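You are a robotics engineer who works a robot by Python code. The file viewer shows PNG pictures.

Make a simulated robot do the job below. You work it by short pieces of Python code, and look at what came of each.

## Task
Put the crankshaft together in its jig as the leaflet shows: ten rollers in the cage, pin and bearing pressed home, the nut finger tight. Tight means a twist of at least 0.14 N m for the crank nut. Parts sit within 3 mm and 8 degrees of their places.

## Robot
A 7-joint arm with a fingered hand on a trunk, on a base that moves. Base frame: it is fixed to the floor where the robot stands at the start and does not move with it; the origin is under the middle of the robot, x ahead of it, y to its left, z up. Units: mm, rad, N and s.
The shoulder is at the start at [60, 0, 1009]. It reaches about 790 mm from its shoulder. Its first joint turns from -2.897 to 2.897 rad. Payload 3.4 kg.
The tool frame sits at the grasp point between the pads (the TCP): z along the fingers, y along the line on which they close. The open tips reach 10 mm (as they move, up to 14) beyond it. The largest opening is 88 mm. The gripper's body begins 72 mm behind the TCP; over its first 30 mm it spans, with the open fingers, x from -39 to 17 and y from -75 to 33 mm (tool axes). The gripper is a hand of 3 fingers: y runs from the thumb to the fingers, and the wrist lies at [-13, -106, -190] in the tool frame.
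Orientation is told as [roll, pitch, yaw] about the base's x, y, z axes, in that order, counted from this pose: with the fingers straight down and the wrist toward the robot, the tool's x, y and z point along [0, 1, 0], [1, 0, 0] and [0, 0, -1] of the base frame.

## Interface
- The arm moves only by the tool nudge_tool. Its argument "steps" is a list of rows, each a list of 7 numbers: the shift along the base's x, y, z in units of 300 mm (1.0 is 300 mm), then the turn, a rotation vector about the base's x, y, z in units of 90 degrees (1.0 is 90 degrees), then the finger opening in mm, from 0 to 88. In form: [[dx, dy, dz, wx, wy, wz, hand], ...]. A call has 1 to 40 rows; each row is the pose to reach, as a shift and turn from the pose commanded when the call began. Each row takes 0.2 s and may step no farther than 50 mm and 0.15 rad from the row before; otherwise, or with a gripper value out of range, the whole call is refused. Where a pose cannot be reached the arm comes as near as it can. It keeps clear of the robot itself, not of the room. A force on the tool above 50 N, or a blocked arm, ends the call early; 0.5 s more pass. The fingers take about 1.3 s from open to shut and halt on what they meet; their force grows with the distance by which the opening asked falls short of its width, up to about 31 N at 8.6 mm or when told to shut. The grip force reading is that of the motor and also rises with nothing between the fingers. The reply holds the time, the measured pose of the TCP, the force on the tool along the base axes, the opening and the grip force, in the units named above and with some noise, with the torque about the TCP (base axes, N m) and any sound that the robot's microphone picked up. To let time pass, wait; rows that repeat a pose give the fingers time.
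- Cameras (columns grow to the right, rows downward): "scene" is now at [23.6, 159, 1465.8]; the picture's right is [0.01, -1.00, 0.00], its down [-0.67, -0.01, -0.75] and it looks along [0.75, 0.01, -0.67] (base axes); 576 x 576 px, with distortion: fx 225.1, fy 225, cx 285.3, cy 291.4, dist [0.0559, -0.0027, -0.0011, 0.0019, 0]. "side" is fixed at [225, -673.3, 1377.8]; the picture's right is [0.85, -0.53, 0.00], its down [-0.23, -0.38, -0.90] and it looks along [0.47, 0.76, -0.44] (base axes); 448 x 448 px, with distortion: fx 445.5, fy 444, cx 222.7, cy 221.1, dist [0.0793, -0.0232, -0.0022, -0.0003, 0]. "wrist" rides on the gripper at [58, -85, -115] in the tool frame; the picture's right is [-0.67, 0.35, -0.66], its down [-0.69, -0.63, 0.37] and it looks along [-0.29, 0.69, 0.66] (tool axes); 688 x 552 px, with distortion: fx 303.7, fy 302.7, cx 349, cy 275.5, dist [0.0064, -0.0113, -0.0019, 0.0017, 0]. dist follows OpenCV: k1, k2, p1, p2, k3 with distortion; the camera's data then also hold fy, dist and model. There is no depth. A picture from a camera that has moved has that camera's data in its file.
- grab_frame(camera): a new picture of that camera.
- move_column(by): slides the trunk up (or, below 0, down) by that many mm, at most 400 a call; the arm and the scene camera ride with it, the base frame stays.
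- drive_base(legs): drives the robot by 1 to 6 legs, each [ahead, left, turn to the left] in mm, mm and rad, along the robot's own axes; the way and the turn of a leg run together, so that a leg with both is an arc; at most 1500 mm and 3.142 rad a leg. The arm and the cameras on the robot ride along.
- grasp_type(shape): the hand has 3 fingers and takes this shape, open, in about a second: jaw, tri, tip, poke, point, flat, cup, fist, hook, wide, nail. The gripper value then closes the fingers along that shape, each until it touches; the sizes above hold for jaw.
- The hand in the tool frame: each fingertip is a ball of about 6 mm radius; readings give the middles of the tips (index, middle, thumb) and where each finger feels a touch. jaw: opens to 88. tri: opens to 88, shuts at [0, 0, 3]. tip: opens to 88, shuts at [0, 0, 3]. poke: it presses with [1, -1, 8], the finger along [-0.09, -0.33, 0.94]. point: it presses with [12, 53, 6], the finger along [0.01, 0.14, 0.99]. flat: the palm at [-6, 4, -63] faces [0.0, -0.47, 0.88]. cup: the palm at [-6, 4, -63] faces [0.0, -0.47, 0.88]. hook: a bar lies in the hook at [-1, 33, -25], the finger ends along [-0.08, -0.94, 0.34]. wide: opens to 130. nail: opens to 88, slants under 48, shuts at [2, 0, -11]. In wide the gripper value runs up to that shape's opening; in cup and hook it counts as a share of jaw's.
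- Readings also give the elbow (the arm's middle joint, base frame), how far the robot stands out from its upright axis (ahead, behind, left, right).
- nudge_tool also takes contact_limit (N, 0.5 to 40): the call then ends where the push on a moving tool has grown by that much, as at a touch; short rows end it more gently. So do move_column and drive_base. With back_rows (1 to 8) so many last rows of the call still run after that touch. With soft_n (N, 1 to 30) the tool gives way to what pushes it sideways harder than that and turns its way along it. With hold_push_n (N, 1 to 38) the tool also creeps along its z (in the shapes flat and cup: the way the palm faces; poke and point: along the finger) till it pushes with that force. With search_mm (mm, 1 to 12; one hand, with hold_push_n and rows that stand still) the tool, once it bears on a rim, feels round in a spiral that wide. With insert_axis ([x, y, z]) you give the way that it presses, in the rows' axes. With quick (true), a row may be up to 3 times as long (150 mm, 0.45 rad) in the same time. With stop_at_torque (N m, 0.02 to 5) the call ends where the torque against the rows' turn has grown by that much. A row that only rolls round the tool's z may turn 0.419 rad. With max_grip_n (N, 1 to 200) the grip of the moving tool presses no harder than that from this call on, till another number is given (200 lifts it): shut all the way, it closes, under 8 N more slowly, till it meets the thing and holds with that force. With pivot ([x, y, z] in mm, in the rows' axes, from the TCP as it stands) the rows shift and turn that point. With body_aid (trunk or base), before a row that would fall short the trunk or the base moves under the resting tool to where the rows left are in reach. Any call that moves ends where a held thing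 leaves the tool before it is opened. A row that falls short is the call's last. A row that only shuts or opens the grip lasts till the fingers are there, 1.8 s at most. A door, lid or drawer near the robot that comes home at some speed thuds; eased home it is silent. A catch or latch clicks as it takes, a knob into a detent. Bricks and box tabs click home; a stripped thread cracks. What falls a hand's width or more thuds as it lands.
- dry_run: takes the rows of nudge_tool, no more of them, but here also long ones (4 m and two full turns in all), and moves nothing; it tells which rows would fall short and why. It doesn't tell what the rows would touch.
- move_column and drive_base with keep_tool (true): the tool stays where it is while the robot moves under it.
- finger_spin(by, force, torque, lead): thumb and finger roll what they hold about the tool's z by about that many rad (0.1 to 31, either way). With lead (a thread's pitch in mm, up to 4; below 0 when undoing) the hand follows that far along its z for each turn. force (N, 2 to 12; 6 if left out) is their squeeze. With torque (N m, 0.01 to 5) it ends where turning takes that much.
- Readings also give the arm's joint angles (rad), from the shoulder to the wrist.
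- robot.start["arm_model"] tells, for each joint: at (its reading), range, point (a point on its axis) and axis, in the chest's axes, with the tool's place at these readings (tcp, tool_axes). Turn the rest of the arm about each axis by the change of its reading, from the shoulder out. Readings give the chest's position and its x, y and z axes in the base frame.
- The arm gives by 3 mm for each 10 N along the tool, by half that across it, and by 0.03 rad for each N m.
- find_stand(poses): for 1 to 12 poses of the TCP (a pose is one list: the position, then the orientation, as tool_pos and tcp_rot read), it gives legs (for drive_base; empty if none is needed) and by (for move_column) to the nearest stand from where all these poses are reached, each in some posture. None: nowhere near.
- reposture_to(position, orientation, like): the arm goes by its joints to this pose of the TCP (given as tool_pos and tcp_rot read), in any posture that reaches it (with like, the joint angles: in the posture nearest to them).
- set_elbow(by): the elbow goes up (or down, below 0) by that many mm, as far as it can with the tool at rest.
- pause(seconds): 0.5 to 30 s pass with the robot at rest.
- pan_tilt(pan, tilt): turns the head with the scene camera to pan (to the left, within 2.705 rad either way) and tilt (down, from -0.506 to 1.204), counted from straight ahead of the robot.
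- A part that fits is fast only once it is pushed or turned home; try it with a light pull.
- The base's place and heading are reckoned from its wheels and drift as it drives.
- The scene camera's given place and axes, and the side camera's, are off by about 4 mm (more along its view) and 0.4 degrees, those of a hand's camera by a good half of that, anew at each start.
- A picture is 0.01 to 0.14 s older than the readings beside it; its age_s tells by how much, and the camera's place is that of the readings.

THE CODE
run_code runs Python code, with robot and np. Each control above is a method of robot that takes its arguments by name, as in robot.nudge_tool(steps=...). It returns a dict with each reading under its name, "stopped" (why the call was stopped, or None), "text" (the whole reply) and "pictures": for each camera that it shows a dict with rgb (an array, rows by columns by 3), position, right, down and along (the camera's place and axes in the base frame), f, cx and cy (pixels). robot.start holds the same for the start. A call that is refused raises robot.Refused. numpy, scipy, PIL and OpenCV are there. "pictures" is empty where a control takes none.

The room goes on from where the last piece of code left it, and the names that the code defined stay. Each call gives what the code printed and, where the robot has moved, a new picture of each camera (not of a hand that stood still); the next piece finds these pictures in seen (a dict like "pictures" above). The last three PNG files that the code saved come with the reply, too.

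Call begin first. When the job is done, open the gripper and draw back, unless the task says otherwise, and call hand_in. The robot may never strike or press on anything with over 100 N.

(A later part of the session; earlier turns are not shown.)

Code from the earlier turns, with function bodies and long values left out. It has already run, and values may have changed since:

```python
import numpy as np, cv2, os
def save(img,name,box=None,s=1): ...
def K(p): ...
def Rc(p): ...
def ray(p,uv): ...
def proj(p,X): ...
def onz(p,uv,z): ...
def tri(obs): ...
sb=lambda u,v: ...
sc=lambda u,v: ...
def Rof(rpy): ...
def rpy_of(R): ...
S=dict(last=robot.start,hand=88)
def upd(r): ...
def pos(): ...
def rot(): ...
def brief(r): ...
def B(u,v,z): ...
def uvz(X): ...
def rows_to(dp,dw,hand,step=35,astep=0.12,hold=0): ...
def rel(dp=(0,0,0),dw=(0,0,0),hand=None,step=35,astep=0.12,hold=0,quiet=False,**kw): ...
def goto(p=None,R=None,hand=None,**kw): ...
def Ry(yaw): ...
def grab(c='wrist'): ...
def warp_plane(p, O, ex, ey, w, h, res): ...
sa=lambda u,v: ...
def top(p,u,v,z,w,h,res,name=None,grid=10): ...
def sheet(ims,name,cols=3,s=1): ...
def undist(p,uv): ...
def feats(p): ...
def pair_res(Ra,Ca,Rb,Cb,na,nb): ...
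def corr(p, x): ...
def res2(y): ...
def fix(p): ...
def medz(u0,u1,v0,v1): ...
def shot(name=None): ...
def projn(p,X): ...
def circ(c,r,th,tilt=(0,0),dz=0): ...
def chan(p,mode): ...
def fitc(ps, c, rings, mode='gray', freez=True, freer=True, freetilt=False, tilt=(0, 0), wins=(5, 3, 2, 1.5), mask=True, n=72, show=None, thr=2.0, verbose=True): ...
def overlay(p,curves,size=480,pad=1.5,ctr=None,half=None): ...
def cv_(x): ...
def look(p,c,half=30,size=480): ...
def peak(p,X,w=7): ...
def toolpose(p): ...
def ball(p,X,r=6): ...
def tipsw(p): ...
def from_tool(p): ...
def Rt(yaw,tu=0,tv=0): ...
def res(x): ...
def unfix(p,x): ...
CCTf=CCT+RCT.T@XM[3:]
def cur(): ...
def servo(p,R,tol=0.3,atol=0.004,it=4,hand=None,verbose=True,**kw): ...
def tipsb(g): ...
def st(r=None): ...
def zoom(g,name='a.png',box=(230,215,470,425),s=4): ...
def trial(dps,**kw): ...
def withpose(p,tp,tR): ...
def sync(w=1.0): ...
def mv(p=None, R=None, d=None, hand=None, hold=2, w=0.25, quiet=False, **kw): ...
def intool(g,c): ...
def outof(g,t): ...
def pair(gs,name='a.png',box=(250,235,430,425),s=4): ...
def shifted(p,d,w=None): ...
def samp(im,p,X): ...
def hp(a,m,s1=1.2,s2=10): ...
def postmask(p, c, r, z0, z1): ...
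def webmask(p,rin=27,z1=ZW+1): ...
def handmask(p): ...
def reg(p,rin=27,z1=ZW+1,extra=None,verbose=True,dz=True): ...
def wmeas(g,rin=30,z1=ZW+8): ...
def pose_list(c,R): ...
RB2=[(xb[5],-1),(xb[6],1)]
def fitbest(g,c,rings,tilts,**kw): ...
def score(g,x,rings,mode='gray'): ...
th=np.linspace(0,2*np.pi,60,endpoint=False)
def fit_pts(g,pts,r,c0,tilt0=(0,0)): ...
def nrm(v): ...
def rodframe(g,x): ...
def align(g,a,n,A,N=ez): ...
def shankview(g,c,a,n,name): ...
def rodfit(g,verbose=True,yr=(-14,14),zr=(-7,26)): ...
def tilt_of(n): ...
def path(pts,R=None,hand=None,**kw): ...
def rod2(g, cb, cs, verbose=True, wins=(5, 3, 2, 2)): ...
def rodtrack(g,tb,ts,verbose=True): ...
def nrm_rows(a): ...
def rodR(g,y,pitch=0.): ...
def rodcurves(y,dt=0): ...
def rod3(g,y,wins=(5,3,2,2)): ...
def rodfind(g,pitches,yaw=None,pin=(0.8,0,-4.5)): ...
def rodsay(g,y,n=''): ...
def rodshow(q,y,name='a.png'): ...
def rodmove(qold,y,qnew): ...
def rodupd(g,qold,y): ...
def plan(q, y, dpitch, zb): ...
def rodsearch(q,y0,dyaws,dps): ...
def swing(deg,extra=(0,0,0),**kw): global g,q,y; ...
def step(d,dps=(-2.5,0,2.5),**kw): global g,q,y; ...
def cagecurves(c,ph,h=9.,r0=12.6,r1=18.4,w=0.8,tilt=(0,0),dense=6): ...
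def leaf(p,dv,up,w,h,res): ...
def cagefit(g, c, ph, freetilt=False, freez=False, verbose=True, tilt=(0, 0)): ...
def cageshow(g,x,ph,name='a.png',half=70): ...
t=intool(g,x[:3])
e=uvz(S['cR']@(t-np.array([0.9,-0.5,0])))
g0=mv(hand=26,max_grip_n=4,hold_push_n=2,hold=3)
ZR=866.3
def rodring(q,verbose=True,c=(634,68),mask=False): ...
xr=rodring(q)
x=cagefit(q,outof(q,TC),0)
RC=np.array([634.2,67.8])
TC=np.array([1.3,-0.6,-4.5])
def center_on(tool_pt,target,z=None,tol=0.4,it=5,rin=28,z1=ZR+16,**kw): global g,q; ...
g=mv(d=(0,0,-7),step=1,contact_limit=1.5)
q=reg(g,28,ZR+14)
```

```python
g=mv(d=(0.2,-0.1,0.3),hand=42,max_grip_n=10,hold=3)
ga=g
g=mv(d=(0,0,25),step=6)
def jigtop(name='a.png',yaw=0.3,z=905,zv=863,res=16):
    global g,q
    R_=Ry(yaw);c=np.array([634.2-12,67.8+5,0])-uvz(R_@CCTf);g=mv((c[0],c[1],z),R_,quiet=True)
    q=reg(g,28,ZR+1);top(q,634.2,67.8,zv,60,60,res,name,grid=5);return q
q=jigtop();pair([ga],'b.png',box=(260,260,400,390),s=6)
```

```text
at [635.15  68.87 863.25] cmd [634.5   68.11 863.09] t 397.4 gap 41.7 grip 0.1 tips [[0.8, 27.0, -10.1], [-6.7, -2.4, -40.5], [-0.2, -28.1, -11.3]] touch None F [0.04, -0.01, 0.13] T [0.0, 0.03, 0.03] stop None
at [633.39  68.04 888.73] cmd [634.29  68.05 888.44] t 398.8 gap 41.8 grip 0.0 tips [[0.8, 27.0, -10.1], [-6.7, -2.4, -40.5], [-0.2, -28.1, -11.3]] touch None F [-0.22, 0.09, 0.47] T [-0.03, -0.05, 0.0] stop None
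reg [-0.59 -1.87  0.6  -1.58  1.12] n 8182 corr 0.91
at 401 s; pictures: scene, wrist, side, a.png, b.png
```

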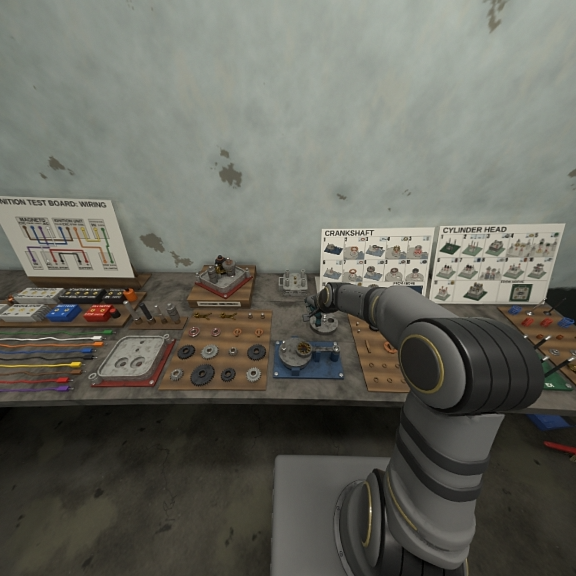

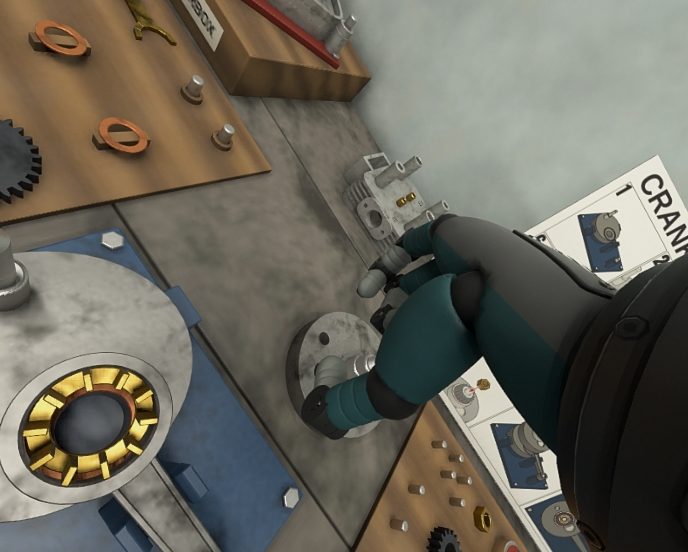

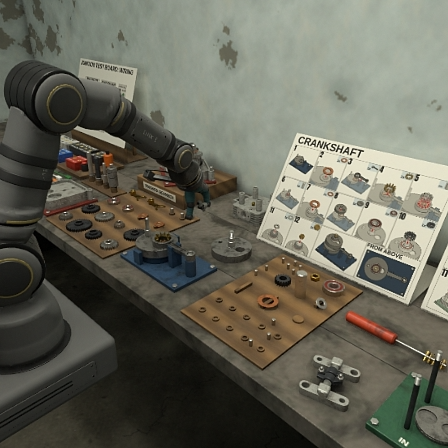

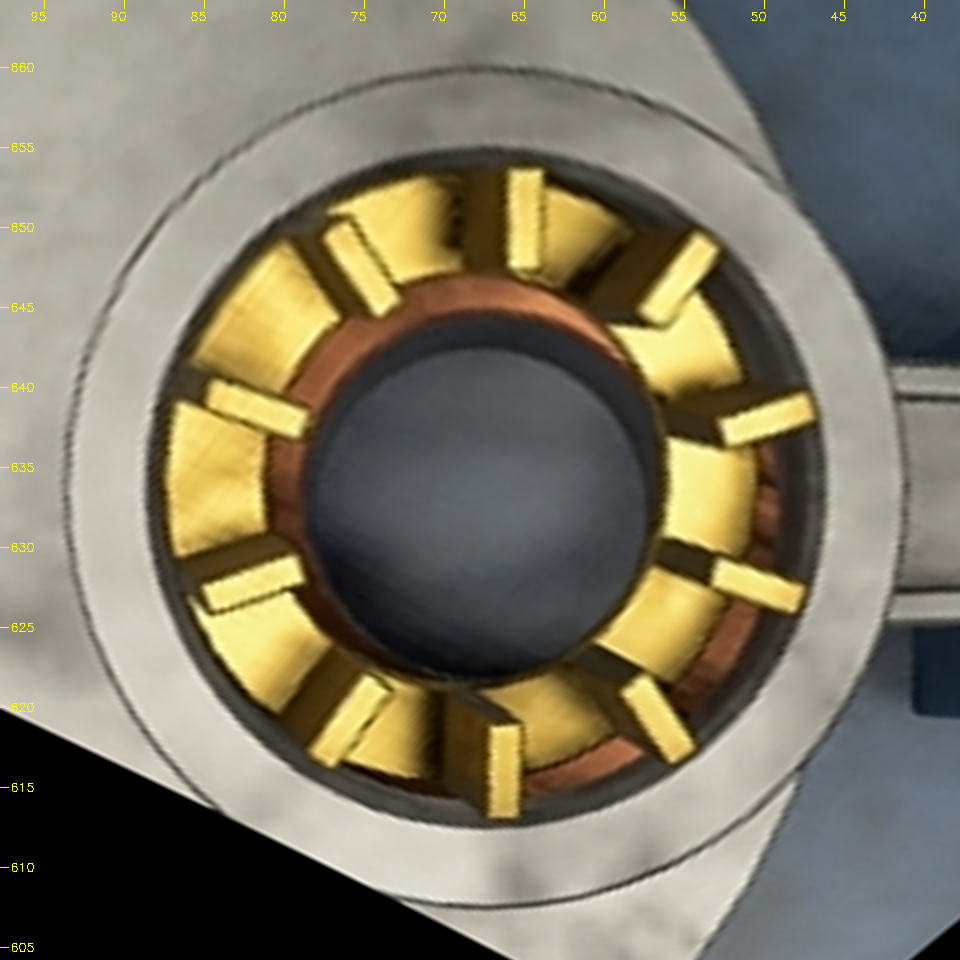

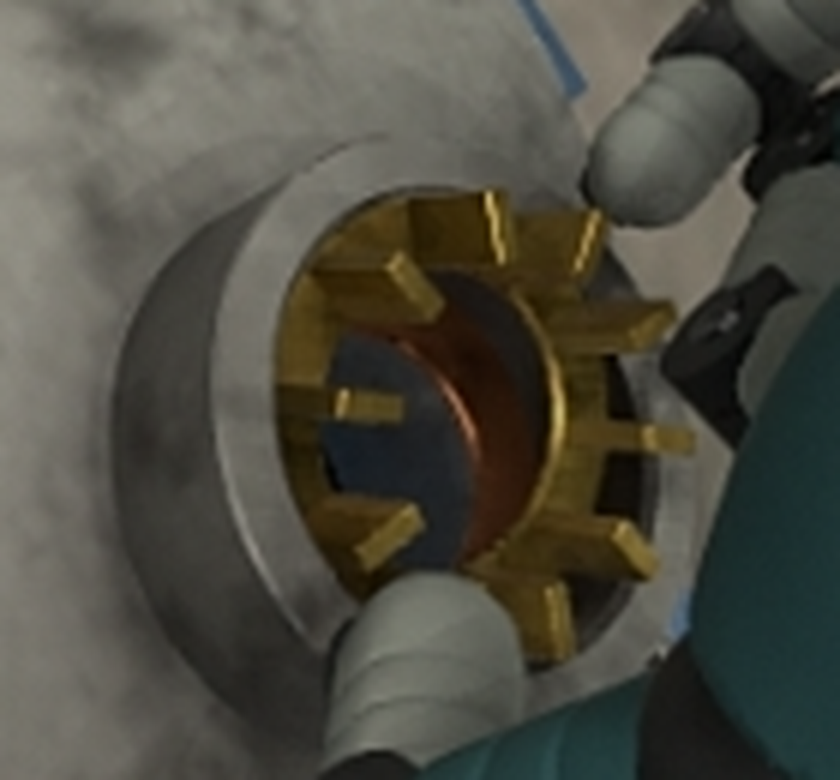

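```python
upd(robot.grasp_type(shape='poke'));S['hand']=0
g=mv((633.5,79,896),Ry(0.3));g=mv(hold=2)
tip=np.array(g['tips'][0]);print(tip)
center_on(tip,(633.6,81.6),885,tol=0.6,z1=ZR+12,rin=34)
g=mv(d=(0,0,-13),step=1,contact_limit=2.5)
q=reg(g,34,ZR+12);print(outof(q,g['tips'][0]))
pair([g],'b.png',box=(260,260,400,390),s=6)
```

```text
at [635.02  79.3  894.93] cmd [633.87  79.05 895.83] t 403.5 gap 0.0 grip 0.0 tips [[1.8, 0.5, 3.4], [-8.3, -3.0, -39.4], [4.8, -2.5, -34.0]] touch None F [-0.13, -0.26, -0.14] T [0.02, -0.01, -0.01] stop None
at [635.04  78.55 895.76] cmd [634.17  78.96 895.83] t 404.1 gap 0.0 grip 0.0 tips [[1.8, 0.5, 3.4], [-8.3, -3.0, -39.4], [4.8, -2.5, -34.0]] touch None F [0.0, 0.1, 0.02] T [-0.01, 0.01, -0.01] stop None
[1.8 0.5 3.4]
  pt [634.88  78.77 893.36] err [-1.28  2.83 -8.36] cc 0.96
  pt [632.75  82.83 885.1 ] err [ 0.85 -1.23 -0.1 ] cc 0.96
  pt [633.28  81.58 884.99] err [0.32 0.02 0.01] cc 0.96
at [634.16  81.45 881.76] cmd [634.2   81.49 881.73] t 408.4 gap 0.0 grip 0.0 tips [[1.7, -0.2, 2.0], [-8.3, -3.0, -39.4], [4.8, -2.5, -34.0]] touch [[0.2, -0.7, 5.1], None, None] F [-0.7, 0.6, 0.5] T [0.0, 0.0, 0.01] stop stopped in row 9: the force on the tool changed by as much as was asked; the commanded pose now lies on the row's line, as far along as the tool got
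reg [-0.26 -1.33  0.21 -2.77  1.12] n 10681 corr 0.96
[633.25  81.69 879.96]
at 408 s; pictures: scene, wrist, side, b.png
```

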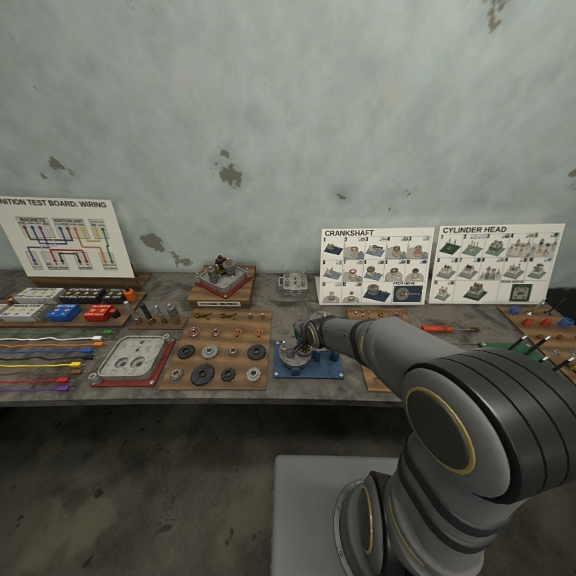

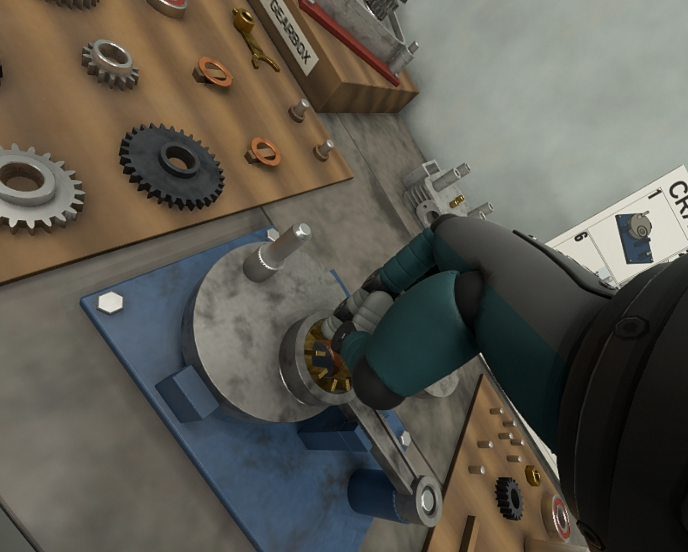

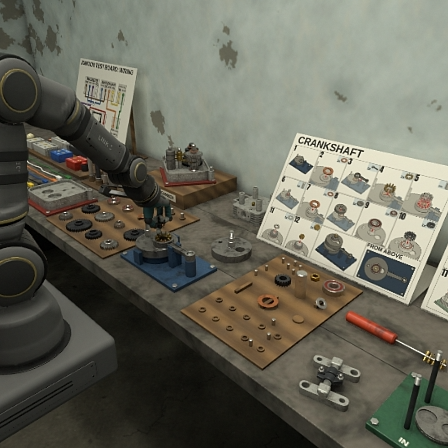

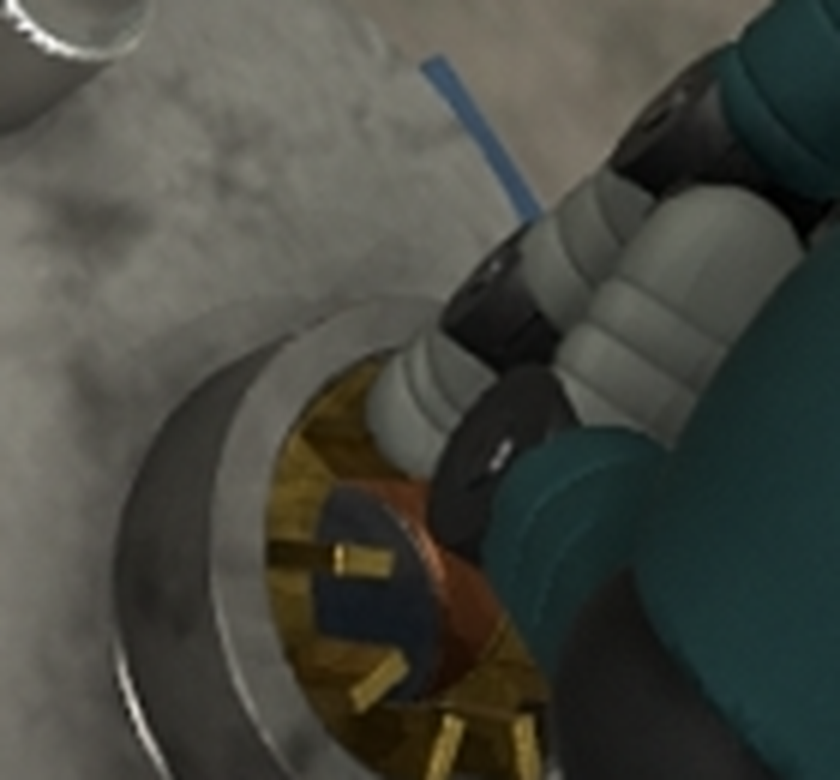

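```python
g=mv(d=(0,0,-9),step=0.8,contact_limit=7)
q=reg(g,34,ZR+12);print(outof(q,g['tips'][0]))
pair([g],'b.png',box=(260,260,400,390),s=6)
```

```text
at [632.58  81.2  871.98] cmd [633.96  81.55 872.58] t 411.3 gap 0.0 grip 0.2 tips [[1.7, -0.2, 2.0], [-8.3, -3.0, -39.4], [4.8, -2.5, -34.0]] touch None F [-0.19, 0.06, -0.16] T [-0.01, -0.02, -0.03] stop None
reg [ 1.1  -1.11  0.82 -2.12  1.12] n 10559 corr 0.95
[633.03  81.65 870.79]
at 411 s; pictures: scene, wrist, side, b.png
```

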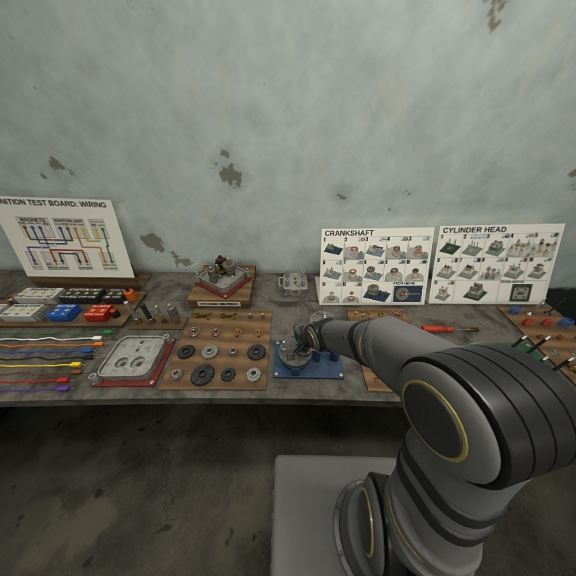

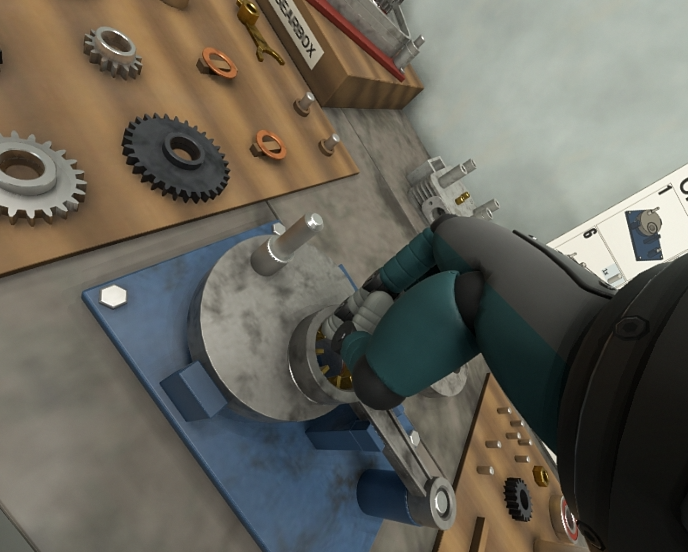

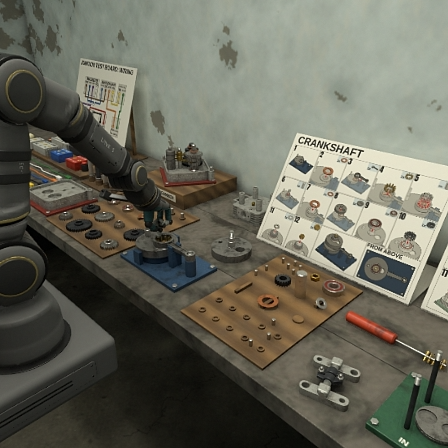

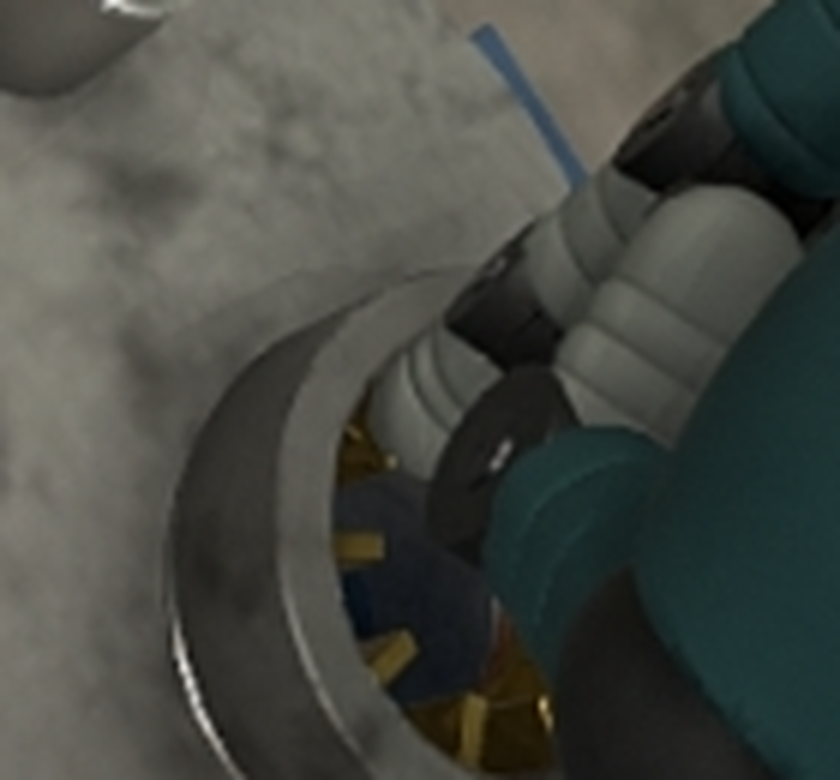

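```python
g=mv(d=(0,0,30),step=6)
g=mv((650,50,890),Ry(0.3));J2=reg(g,28,ZR+1)
q=jigtop();J3=q
top(J2,634.2,67.8,863,60,60,14,'b.png',grid=5)
```

```text
at [632.57  83.72 902.69] cmd [633.7   81.94 902.47] t 412.8 gap 0.0 grip 0.0 tips [[1.7, -0.2, 2.0], [-8.3, -3.0, -39.4], [4.8, -2.5, -34.0]] touch None F [-0.34, 0.21, 0.2] T [-0.05, -0.01, 0.01] stop None
at [649.87  49.79 890.76] cmd [650.    49.89 890.11] t 413.7 gap 0.0 grip 0.2 tips [[1.7, -0.2, 2.0], [-8.3, -3.0, -39.4], [4.8, -2.5, -34.0]] touch None F [-0.17, -0.87, -0.25] T [0.0, -0.02, 0.02] stop None
reg [ 0.92 -1.34 -0.46 -1.16  1.13] n 14457 corr 0.95
reg [ 0.6  -2.32  2.02 -1.37  1.11] n 8437 corr 0.90
at 415 s; pictures: scene, wrist, side, a.png, b.png
```

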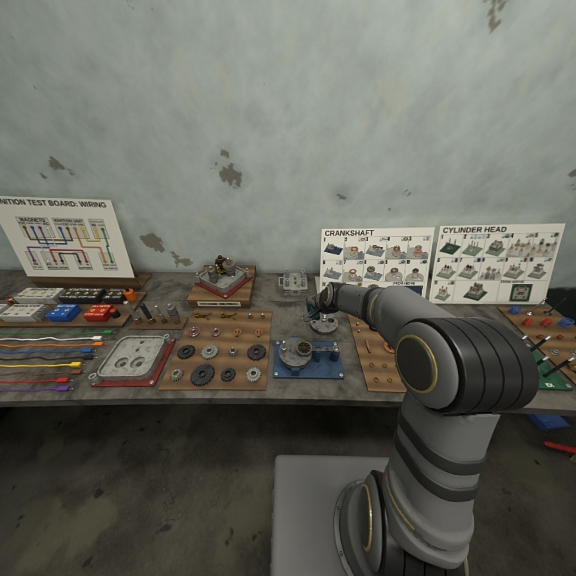

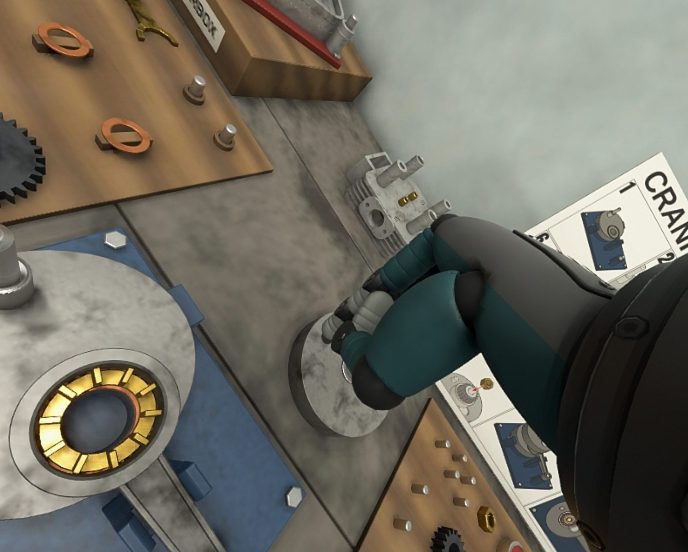

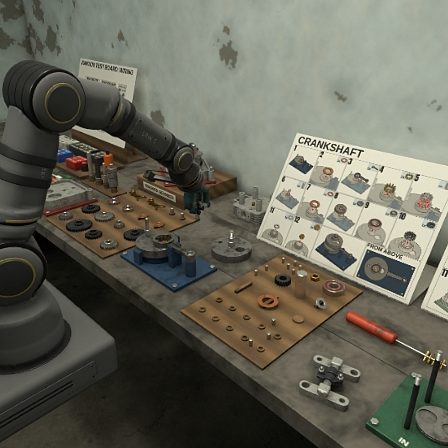

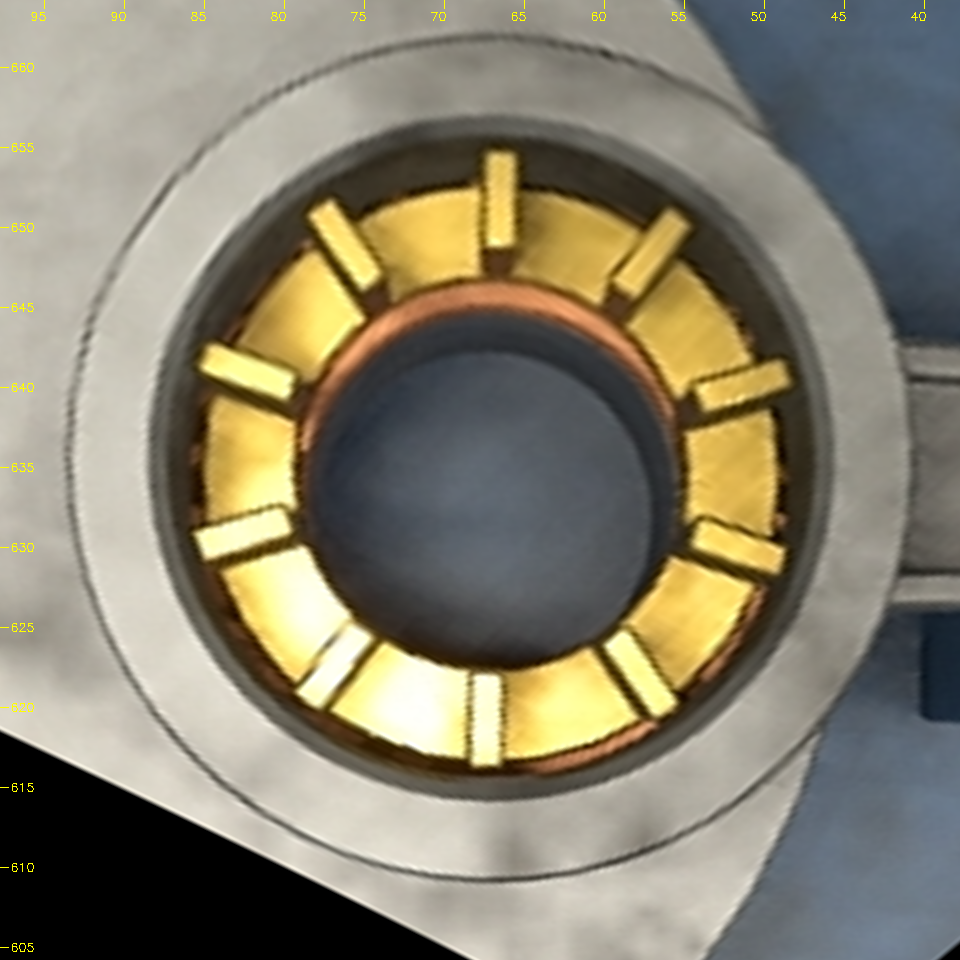

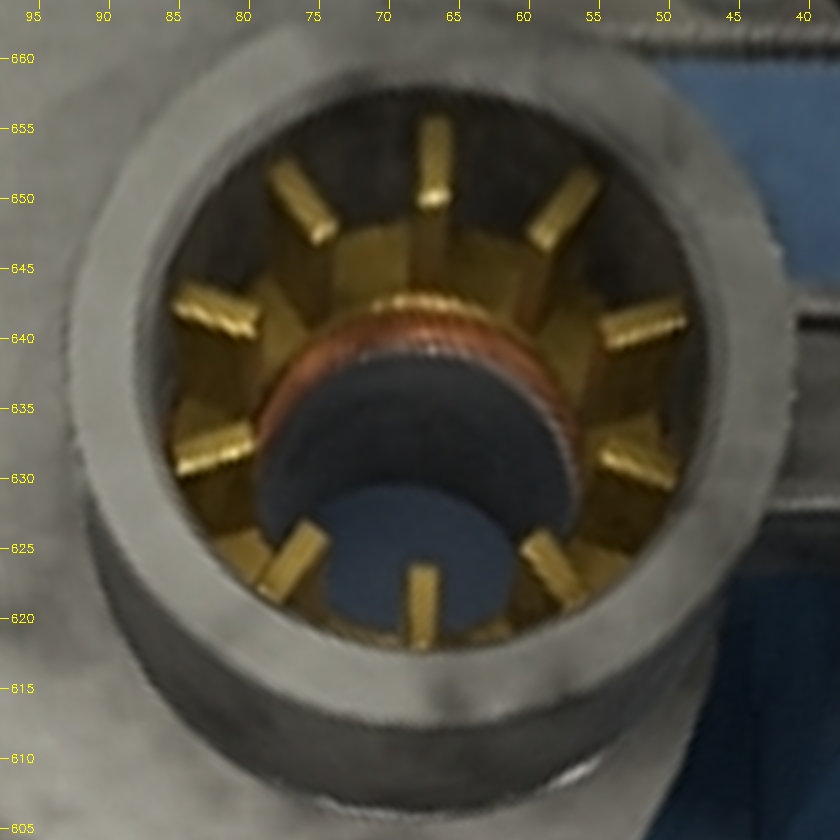

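```python
import inspect
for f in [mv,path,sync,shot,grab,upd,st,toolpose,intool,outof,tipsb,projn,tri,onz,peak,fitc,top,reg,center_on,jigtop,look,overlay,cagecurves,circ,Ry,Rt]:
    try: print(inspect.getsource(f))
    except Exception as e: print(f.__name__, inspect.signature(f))
st()
print(S)
```

```text
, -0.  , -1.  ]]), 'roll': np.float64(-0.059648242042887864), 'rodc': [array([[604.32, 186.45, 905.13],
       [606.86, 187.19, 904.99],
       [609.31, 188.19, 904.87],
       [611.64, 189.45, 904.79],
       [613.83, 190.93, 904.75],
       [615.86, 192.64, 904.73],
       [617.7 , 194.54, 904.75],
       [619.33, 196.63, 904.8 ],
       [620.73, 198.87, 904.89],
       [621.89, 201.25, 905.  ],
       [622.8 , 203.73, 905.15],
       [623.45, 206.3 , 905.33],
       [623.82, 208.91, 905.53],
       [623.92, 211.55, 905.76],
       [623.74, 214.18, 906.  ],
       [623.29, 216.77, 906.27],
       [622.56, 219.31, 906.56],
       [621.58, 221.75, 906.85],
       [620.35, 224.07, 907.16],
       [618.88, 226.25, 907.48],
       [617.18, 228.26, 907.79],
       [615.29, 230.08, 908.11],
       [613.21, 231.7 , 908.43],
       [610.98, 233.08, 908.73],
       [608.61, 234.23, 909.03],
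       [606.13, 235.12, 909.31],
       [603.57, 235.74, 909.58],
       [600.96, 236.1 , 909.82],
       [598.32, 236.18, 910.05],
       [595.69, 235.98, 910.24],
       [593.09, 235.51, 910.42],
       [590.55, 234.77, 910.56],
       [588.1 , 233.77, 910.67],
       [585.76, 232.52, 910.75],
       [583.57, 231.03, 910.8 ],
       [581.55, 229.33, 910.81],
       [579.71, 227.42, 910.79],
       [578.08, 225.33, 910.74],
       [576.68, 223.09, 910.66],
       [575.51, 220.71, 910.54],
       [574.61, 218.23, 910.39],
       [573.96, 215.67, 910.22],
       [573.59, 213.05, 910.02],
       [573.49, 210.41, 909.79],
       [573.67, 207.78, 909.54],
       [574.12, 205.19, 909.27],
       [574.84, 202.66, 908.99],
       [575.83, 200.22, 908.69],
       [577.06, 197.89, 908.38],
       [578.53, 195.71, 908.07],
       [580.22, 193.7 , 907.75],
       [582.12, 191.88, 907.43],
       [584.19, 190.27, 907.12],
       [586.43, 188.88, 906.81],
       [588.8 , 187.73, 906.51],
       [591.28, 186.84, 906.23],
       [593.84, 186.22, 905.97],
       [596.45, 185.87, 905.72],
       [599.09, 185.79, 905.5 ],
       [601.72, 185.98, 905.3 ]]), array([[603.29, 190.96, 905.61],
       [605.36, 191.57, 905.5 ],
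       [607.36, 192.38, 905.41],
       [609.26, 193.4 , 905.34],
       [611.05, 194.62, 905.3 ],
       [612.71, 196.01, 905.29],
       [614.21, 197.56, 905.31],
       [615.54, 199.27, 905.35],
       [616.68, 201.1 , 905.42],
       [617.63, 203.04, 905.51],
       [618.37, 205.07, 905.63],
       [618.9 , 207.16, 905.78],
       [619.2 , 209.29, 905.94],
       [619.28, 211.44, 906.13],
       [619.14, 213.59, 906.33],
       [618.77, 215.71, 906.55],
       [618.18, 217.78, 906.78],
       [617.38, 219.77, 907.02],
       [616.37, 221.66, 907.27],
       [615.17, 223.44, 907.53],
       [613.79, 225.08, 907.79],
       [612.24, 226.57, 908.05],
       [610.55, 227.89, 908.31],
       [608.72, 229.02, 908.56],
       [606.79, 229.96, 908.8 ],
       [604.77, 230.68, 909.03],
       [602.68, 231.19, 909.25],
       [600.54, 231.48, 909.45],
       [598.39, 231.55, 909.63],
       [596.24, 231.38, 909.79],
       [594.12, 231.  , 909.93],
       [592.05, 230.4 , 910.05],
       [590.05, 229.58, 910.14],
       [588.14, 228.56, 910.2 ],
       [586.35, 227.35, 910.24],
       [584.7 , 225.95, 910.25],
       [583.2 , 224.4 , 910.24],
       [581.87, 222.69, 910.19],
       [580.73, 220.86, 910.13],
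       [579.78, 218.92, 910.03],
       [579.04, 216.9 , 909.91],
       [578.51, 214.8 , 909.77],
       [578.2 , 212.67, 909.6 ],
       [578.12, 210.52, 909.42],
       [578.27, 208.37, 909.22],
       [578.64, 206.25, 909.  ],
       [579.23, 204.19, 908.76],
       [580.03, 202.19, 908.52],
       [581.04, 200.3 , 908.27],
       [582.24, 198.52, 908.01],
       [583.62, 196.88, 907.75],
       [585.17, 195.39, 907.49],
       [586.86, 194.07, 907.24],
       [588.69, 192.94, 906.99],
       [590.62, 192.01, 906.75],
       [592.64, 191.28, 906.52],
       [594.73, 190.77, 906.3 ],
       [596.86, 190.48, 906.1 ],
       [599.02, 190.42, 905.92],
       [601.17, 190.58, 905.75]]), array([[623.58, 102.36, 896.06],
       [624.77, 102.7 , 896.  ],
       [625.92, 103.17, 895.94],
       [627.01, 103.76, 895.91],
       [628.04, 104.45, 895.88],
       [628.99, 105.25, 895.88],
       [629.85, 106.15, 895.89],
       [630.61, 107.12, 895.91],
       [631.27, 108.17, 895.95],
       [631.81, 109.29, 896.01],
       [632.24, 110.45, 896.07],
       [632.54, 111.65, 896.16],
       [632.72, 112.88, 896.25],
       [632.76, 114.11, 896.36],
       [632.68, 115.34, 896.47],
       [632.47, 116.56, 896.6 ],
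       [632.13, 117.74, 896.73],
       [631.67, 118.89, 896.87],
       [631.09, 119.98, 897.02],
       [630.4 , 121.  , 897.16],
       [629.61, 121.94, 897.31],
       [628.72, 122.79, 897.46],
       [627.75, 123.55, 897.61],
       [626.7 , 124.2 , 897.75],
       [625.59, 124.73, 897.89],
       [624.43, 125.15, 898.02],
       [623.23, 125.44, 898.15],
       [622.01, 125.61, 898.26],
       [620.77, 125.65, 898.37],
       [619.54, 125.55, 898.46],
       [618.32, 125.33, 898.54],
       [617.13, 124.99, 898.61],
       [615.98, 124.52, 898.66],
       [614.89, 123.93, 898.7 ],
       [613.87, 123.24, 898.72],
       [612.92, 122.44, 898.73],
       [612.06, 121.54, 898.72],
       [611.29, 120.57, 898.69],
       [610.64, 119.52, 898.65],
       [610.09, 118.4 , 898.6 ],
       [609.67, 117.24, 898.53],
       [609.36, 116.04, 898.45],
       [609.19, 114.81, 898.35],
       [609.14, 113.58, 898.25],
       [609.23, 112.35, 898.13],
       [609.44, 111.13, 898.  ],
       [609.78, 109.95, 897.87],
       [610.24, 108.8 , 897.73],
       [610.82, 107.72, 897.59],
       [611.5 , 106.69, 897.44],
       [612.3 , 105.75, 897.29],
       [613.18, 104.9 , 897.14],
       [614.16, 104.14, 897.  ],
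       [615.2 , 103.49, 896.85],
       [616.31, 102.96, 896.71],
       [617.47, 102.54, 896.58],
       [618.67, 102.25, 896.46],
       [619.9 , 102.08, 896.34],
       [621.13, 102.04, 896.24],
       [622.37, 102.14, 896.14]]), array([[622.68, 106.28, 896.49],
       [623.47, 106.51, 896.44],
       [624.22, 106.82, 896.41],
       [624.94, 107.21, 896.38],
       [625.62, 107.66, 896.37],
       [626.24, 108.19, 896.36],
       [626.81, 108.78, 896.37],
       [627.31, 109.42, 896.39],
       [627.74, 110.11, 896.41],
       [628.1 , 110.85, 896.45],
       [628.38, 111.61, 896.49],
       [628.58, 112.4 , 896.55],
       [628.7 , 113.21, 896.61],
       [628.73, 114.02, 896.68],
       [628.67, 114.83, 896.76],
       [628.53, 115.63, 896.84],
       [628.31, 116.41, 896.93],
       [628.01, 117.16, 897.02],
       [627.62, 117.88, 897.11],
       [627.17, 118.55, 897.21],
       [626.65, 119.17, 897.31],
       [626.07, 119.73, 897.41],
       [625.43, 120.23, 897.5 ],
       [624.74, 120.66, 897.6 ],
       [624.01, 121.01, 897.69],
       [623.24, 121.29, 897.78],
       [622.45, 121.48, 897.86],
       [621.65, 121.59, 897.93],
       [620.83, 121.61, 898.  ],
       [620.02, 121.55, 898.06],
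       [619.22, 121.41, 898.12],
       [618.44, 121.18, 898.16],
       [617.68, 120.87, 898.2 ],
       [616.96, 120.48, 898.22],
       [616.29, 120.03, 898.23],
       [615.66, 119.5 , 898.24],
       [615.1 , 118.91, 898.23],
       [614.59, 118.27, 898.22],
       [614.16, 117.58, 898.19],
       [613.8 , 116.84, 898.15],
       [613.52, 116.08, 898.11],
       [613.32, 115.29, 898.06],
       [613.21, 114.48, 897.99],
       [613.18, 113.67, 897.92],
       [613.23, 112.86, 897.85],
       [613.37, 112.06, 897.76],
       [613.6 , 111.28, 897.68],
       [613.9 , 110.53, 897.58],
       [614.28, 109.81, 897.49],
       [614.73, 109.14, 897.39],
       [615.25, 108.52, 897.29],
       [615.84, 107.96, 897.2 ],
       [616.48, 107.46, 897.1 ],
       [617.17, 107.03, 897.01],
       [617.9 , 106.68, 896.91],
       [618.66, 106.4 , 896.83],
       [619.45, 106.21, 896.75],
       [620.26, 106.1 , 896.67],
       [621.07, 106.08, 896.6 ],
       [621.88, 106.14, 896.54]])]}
at 415 s; pictures: none, as the robot has not moved
```

```python
r=upd(robot.grasp_type(shape='tip'));S['hand']=88
g=mv(hand=30,quiet=True,max_grip_n=30)
q=jigtop('a.png',yaw=0.3,z=900)
J4=q
save(g['rgb'],'b.png',s=1.5)
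st()
```

```text
reg [-0.49 -1.19  1.24 -2.77  1.13] n 8173 corr 0.91
t 418.2 gap 27.1 grip 0.1 tips [[-0.3, 20.7, 3.8], [-7.7, -2.8, -39.3], [0.3, -20.8, 2.8]] touch None F [-0.48, 0.11, -0.16] T [0.03, 0.0, 0.0] stop None
at 418 s; pictures: scene, wrist, side, a.png, b.png
```

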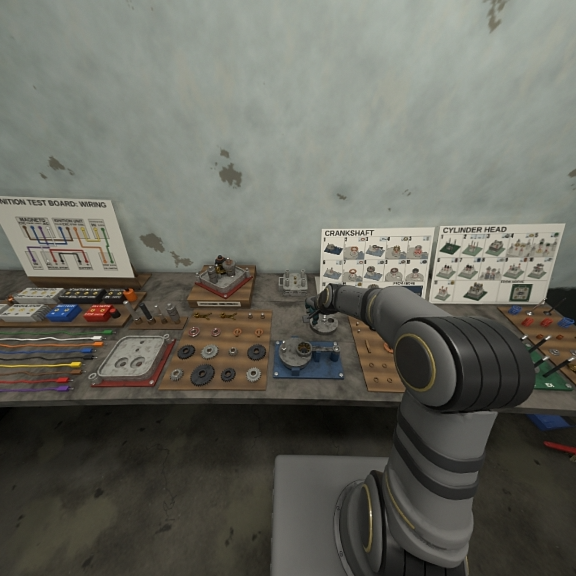

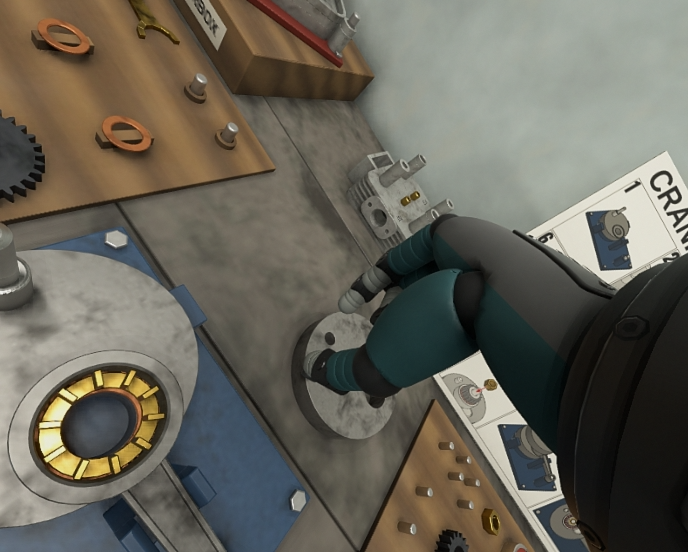

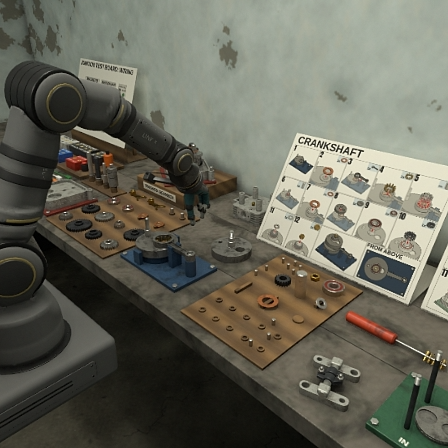

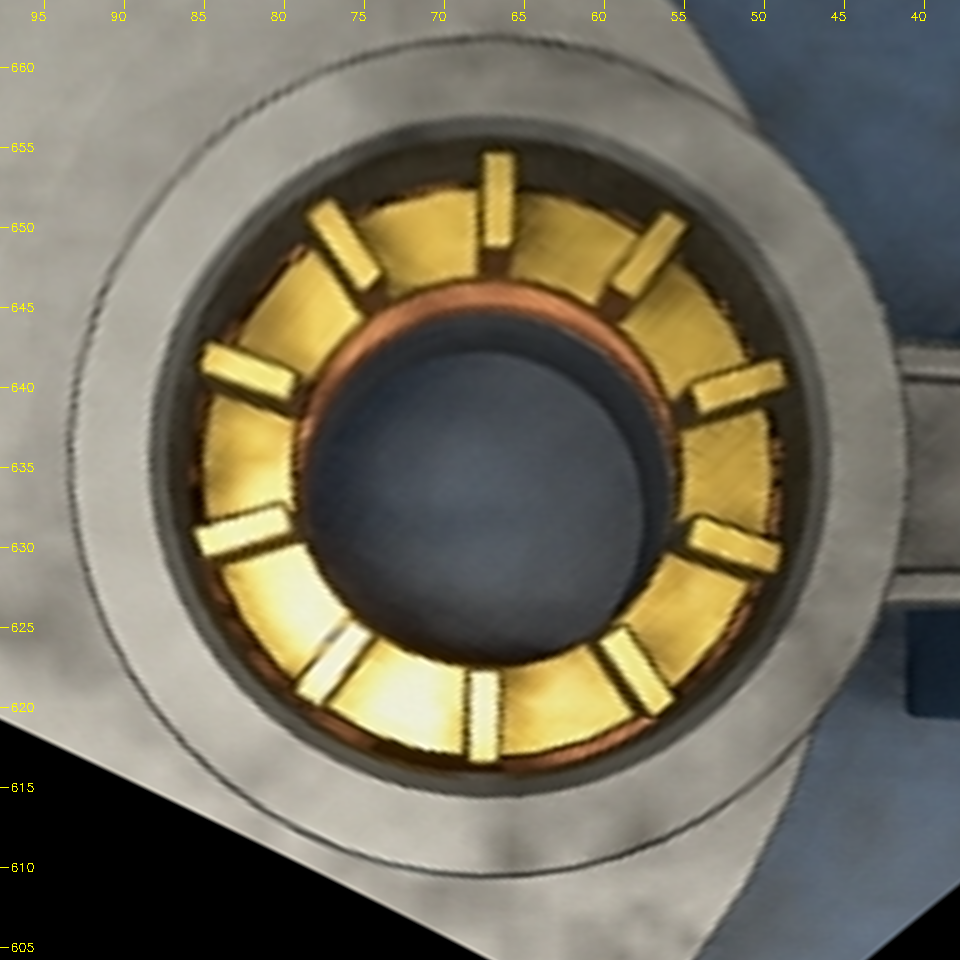

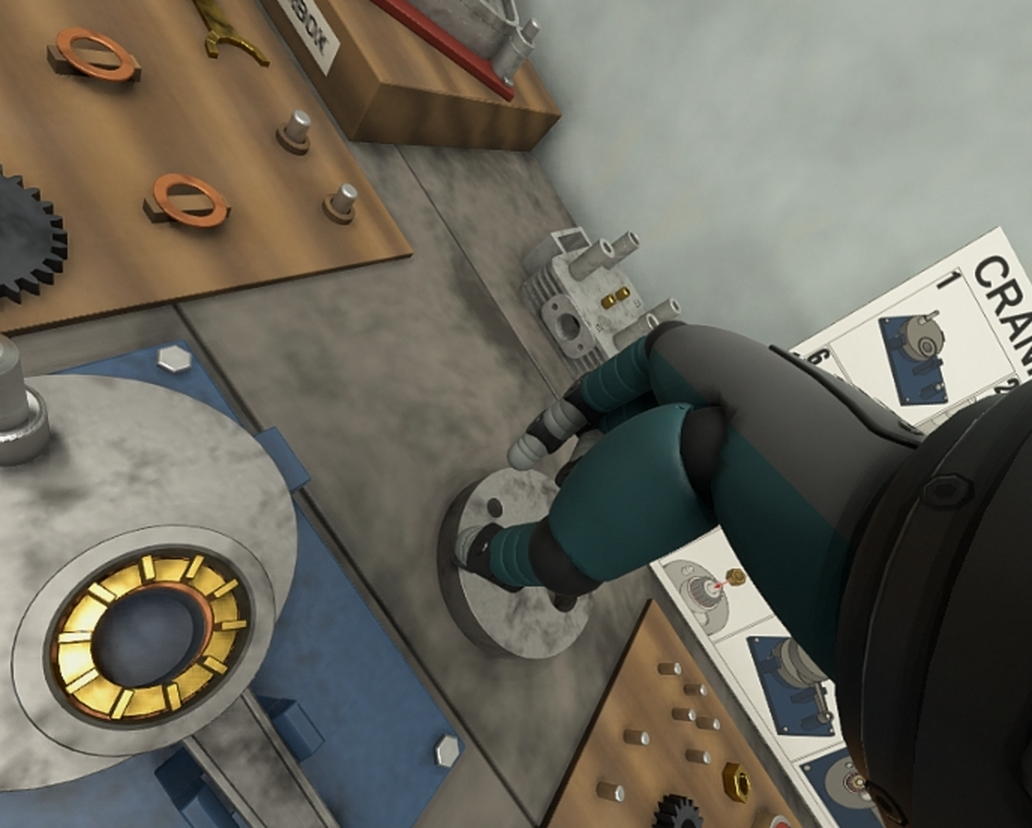

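```python
print(RB2)
x=rodring(J4)
g=mv((630,68.5,905),Ry(0),hand=72,quiet=True)
g=mv((630,68.5,880),quiet=True)
q=reg(g,28,ZR+1);print(outof(q,(0,0,0)),g['tips']);st()
x=rodring(q)
zoom(g,'a.png',(200,200,480,460),3.5)
```

```text
[(np.float64(20.71729750250884), -1), (np.float64(25.307119121806572), 1)]
c [635.08  67.31 866.3 ] tilt [0. 0.] dia [50.4 41.3] n 72 med 0.15
reg [ 0.31 -1.94 -0.35 -4.58  1.15] n 13086 corr 0.93
[629.21  69.29 881.83] [[0.5, 41.4, 3.8], [-7.7, -2.8, -39.3], [0.5, -42.8, 3.7]]
t 420.6 gap 74.1 grip 0.1 tips [[0.5, 41.4, 3.8], [-7.7, -2.8, -39.3], [0.5, -42.8, 3.7]] touch None F [0.03, 0.14, -0.43] T [-0.01, 0.02, -0.02] stop None
c [632.61  67.33 866.3 ] tilt [0. 0.] dia [50.4 41.3] n 18 med 0.20
at 421 s; pictures: scene, wrist, side, a.png
```

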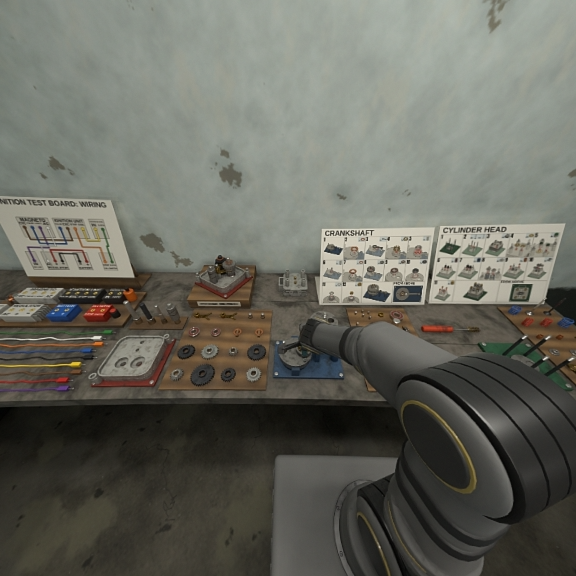

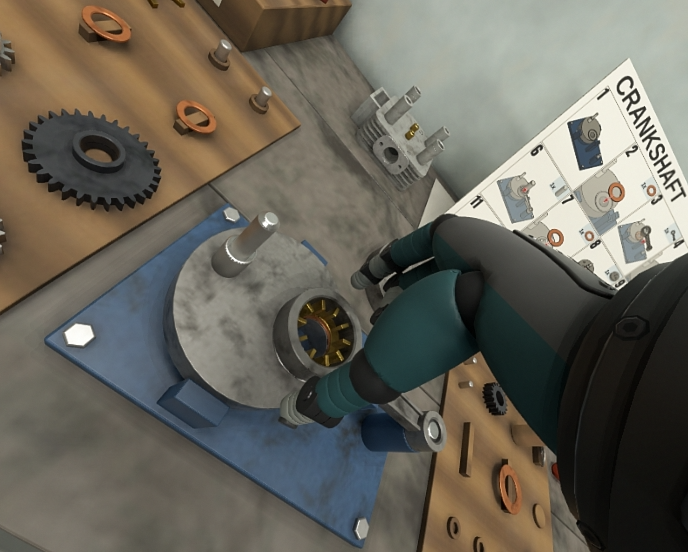

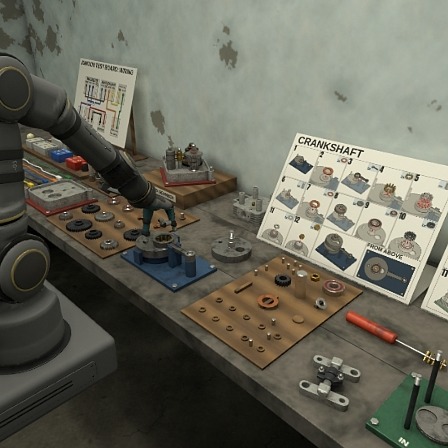

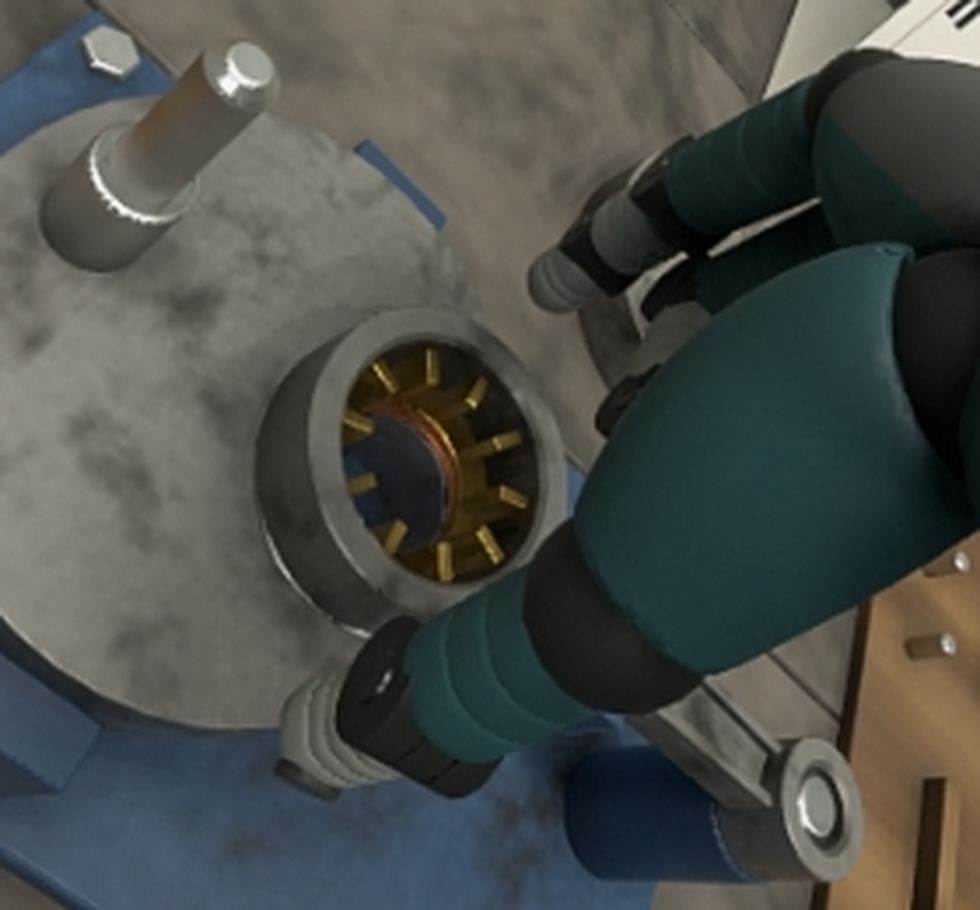

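```python
g=mv(d=(0,-1.9,-16.5),quiet=True,contact_limit=3)
q=reg(g,28,ZR+1);print(outof(q,(0,0,0)),g['tips']);st()
g0=g;q0=q
print('index',outof(q,g['tips'][0]))
def ringimg(q): return top(q,634.2,67.4,863.5,60,60,8,grid=0)
g=mv(hand=64,quiet=True,max_grip_n=10);q=reg(g,28,ZR+1);print('index',outof(q,g['tips'][0]));st()
sheet([ringimg(q0),ringimg(q)],'a.png',2)
zoom(g,'b.png',(200,200,480,460),3.5)
```

```text
reg [ 0.55 -1.51  1.78 -5.66  1.14] n 12874 corr 0.93
[629.84  65.52 864.27] [[0.5, 41.4, 3.8], [-7.7, -2.8, -39.3], [0.5, -42.8, 3.7]]
t 421.8 gap 74.1 grip 0.1 tips [[0.5, 41.4, 3.8], [-7.7, -2.8, -39.3], [0.5, -42.8, 3.7]] touch None F [0.04, 0.03, 0.13] T [-0.01, 0.0, -0.03] stop None
index [671.23  65.85 860.27]
reg [ 0.57 -1.5   1.92 -5.29  1.13] n 12827 corr 0.93
index [668.06  65.63 860.25]
t 423.2 gap 66.8 grip 0.0 tips [[0.3, 38.2, 4.0], [-7.8, -3.4, -40.1], [0.6, -37.6, 3.2]] touch None F [-0.23, 0.02, 0.09] T [-0.02, 0.05, 0.0] stop None
at 423 s; pictures: scene, wrist, side, a.png, b.png
```

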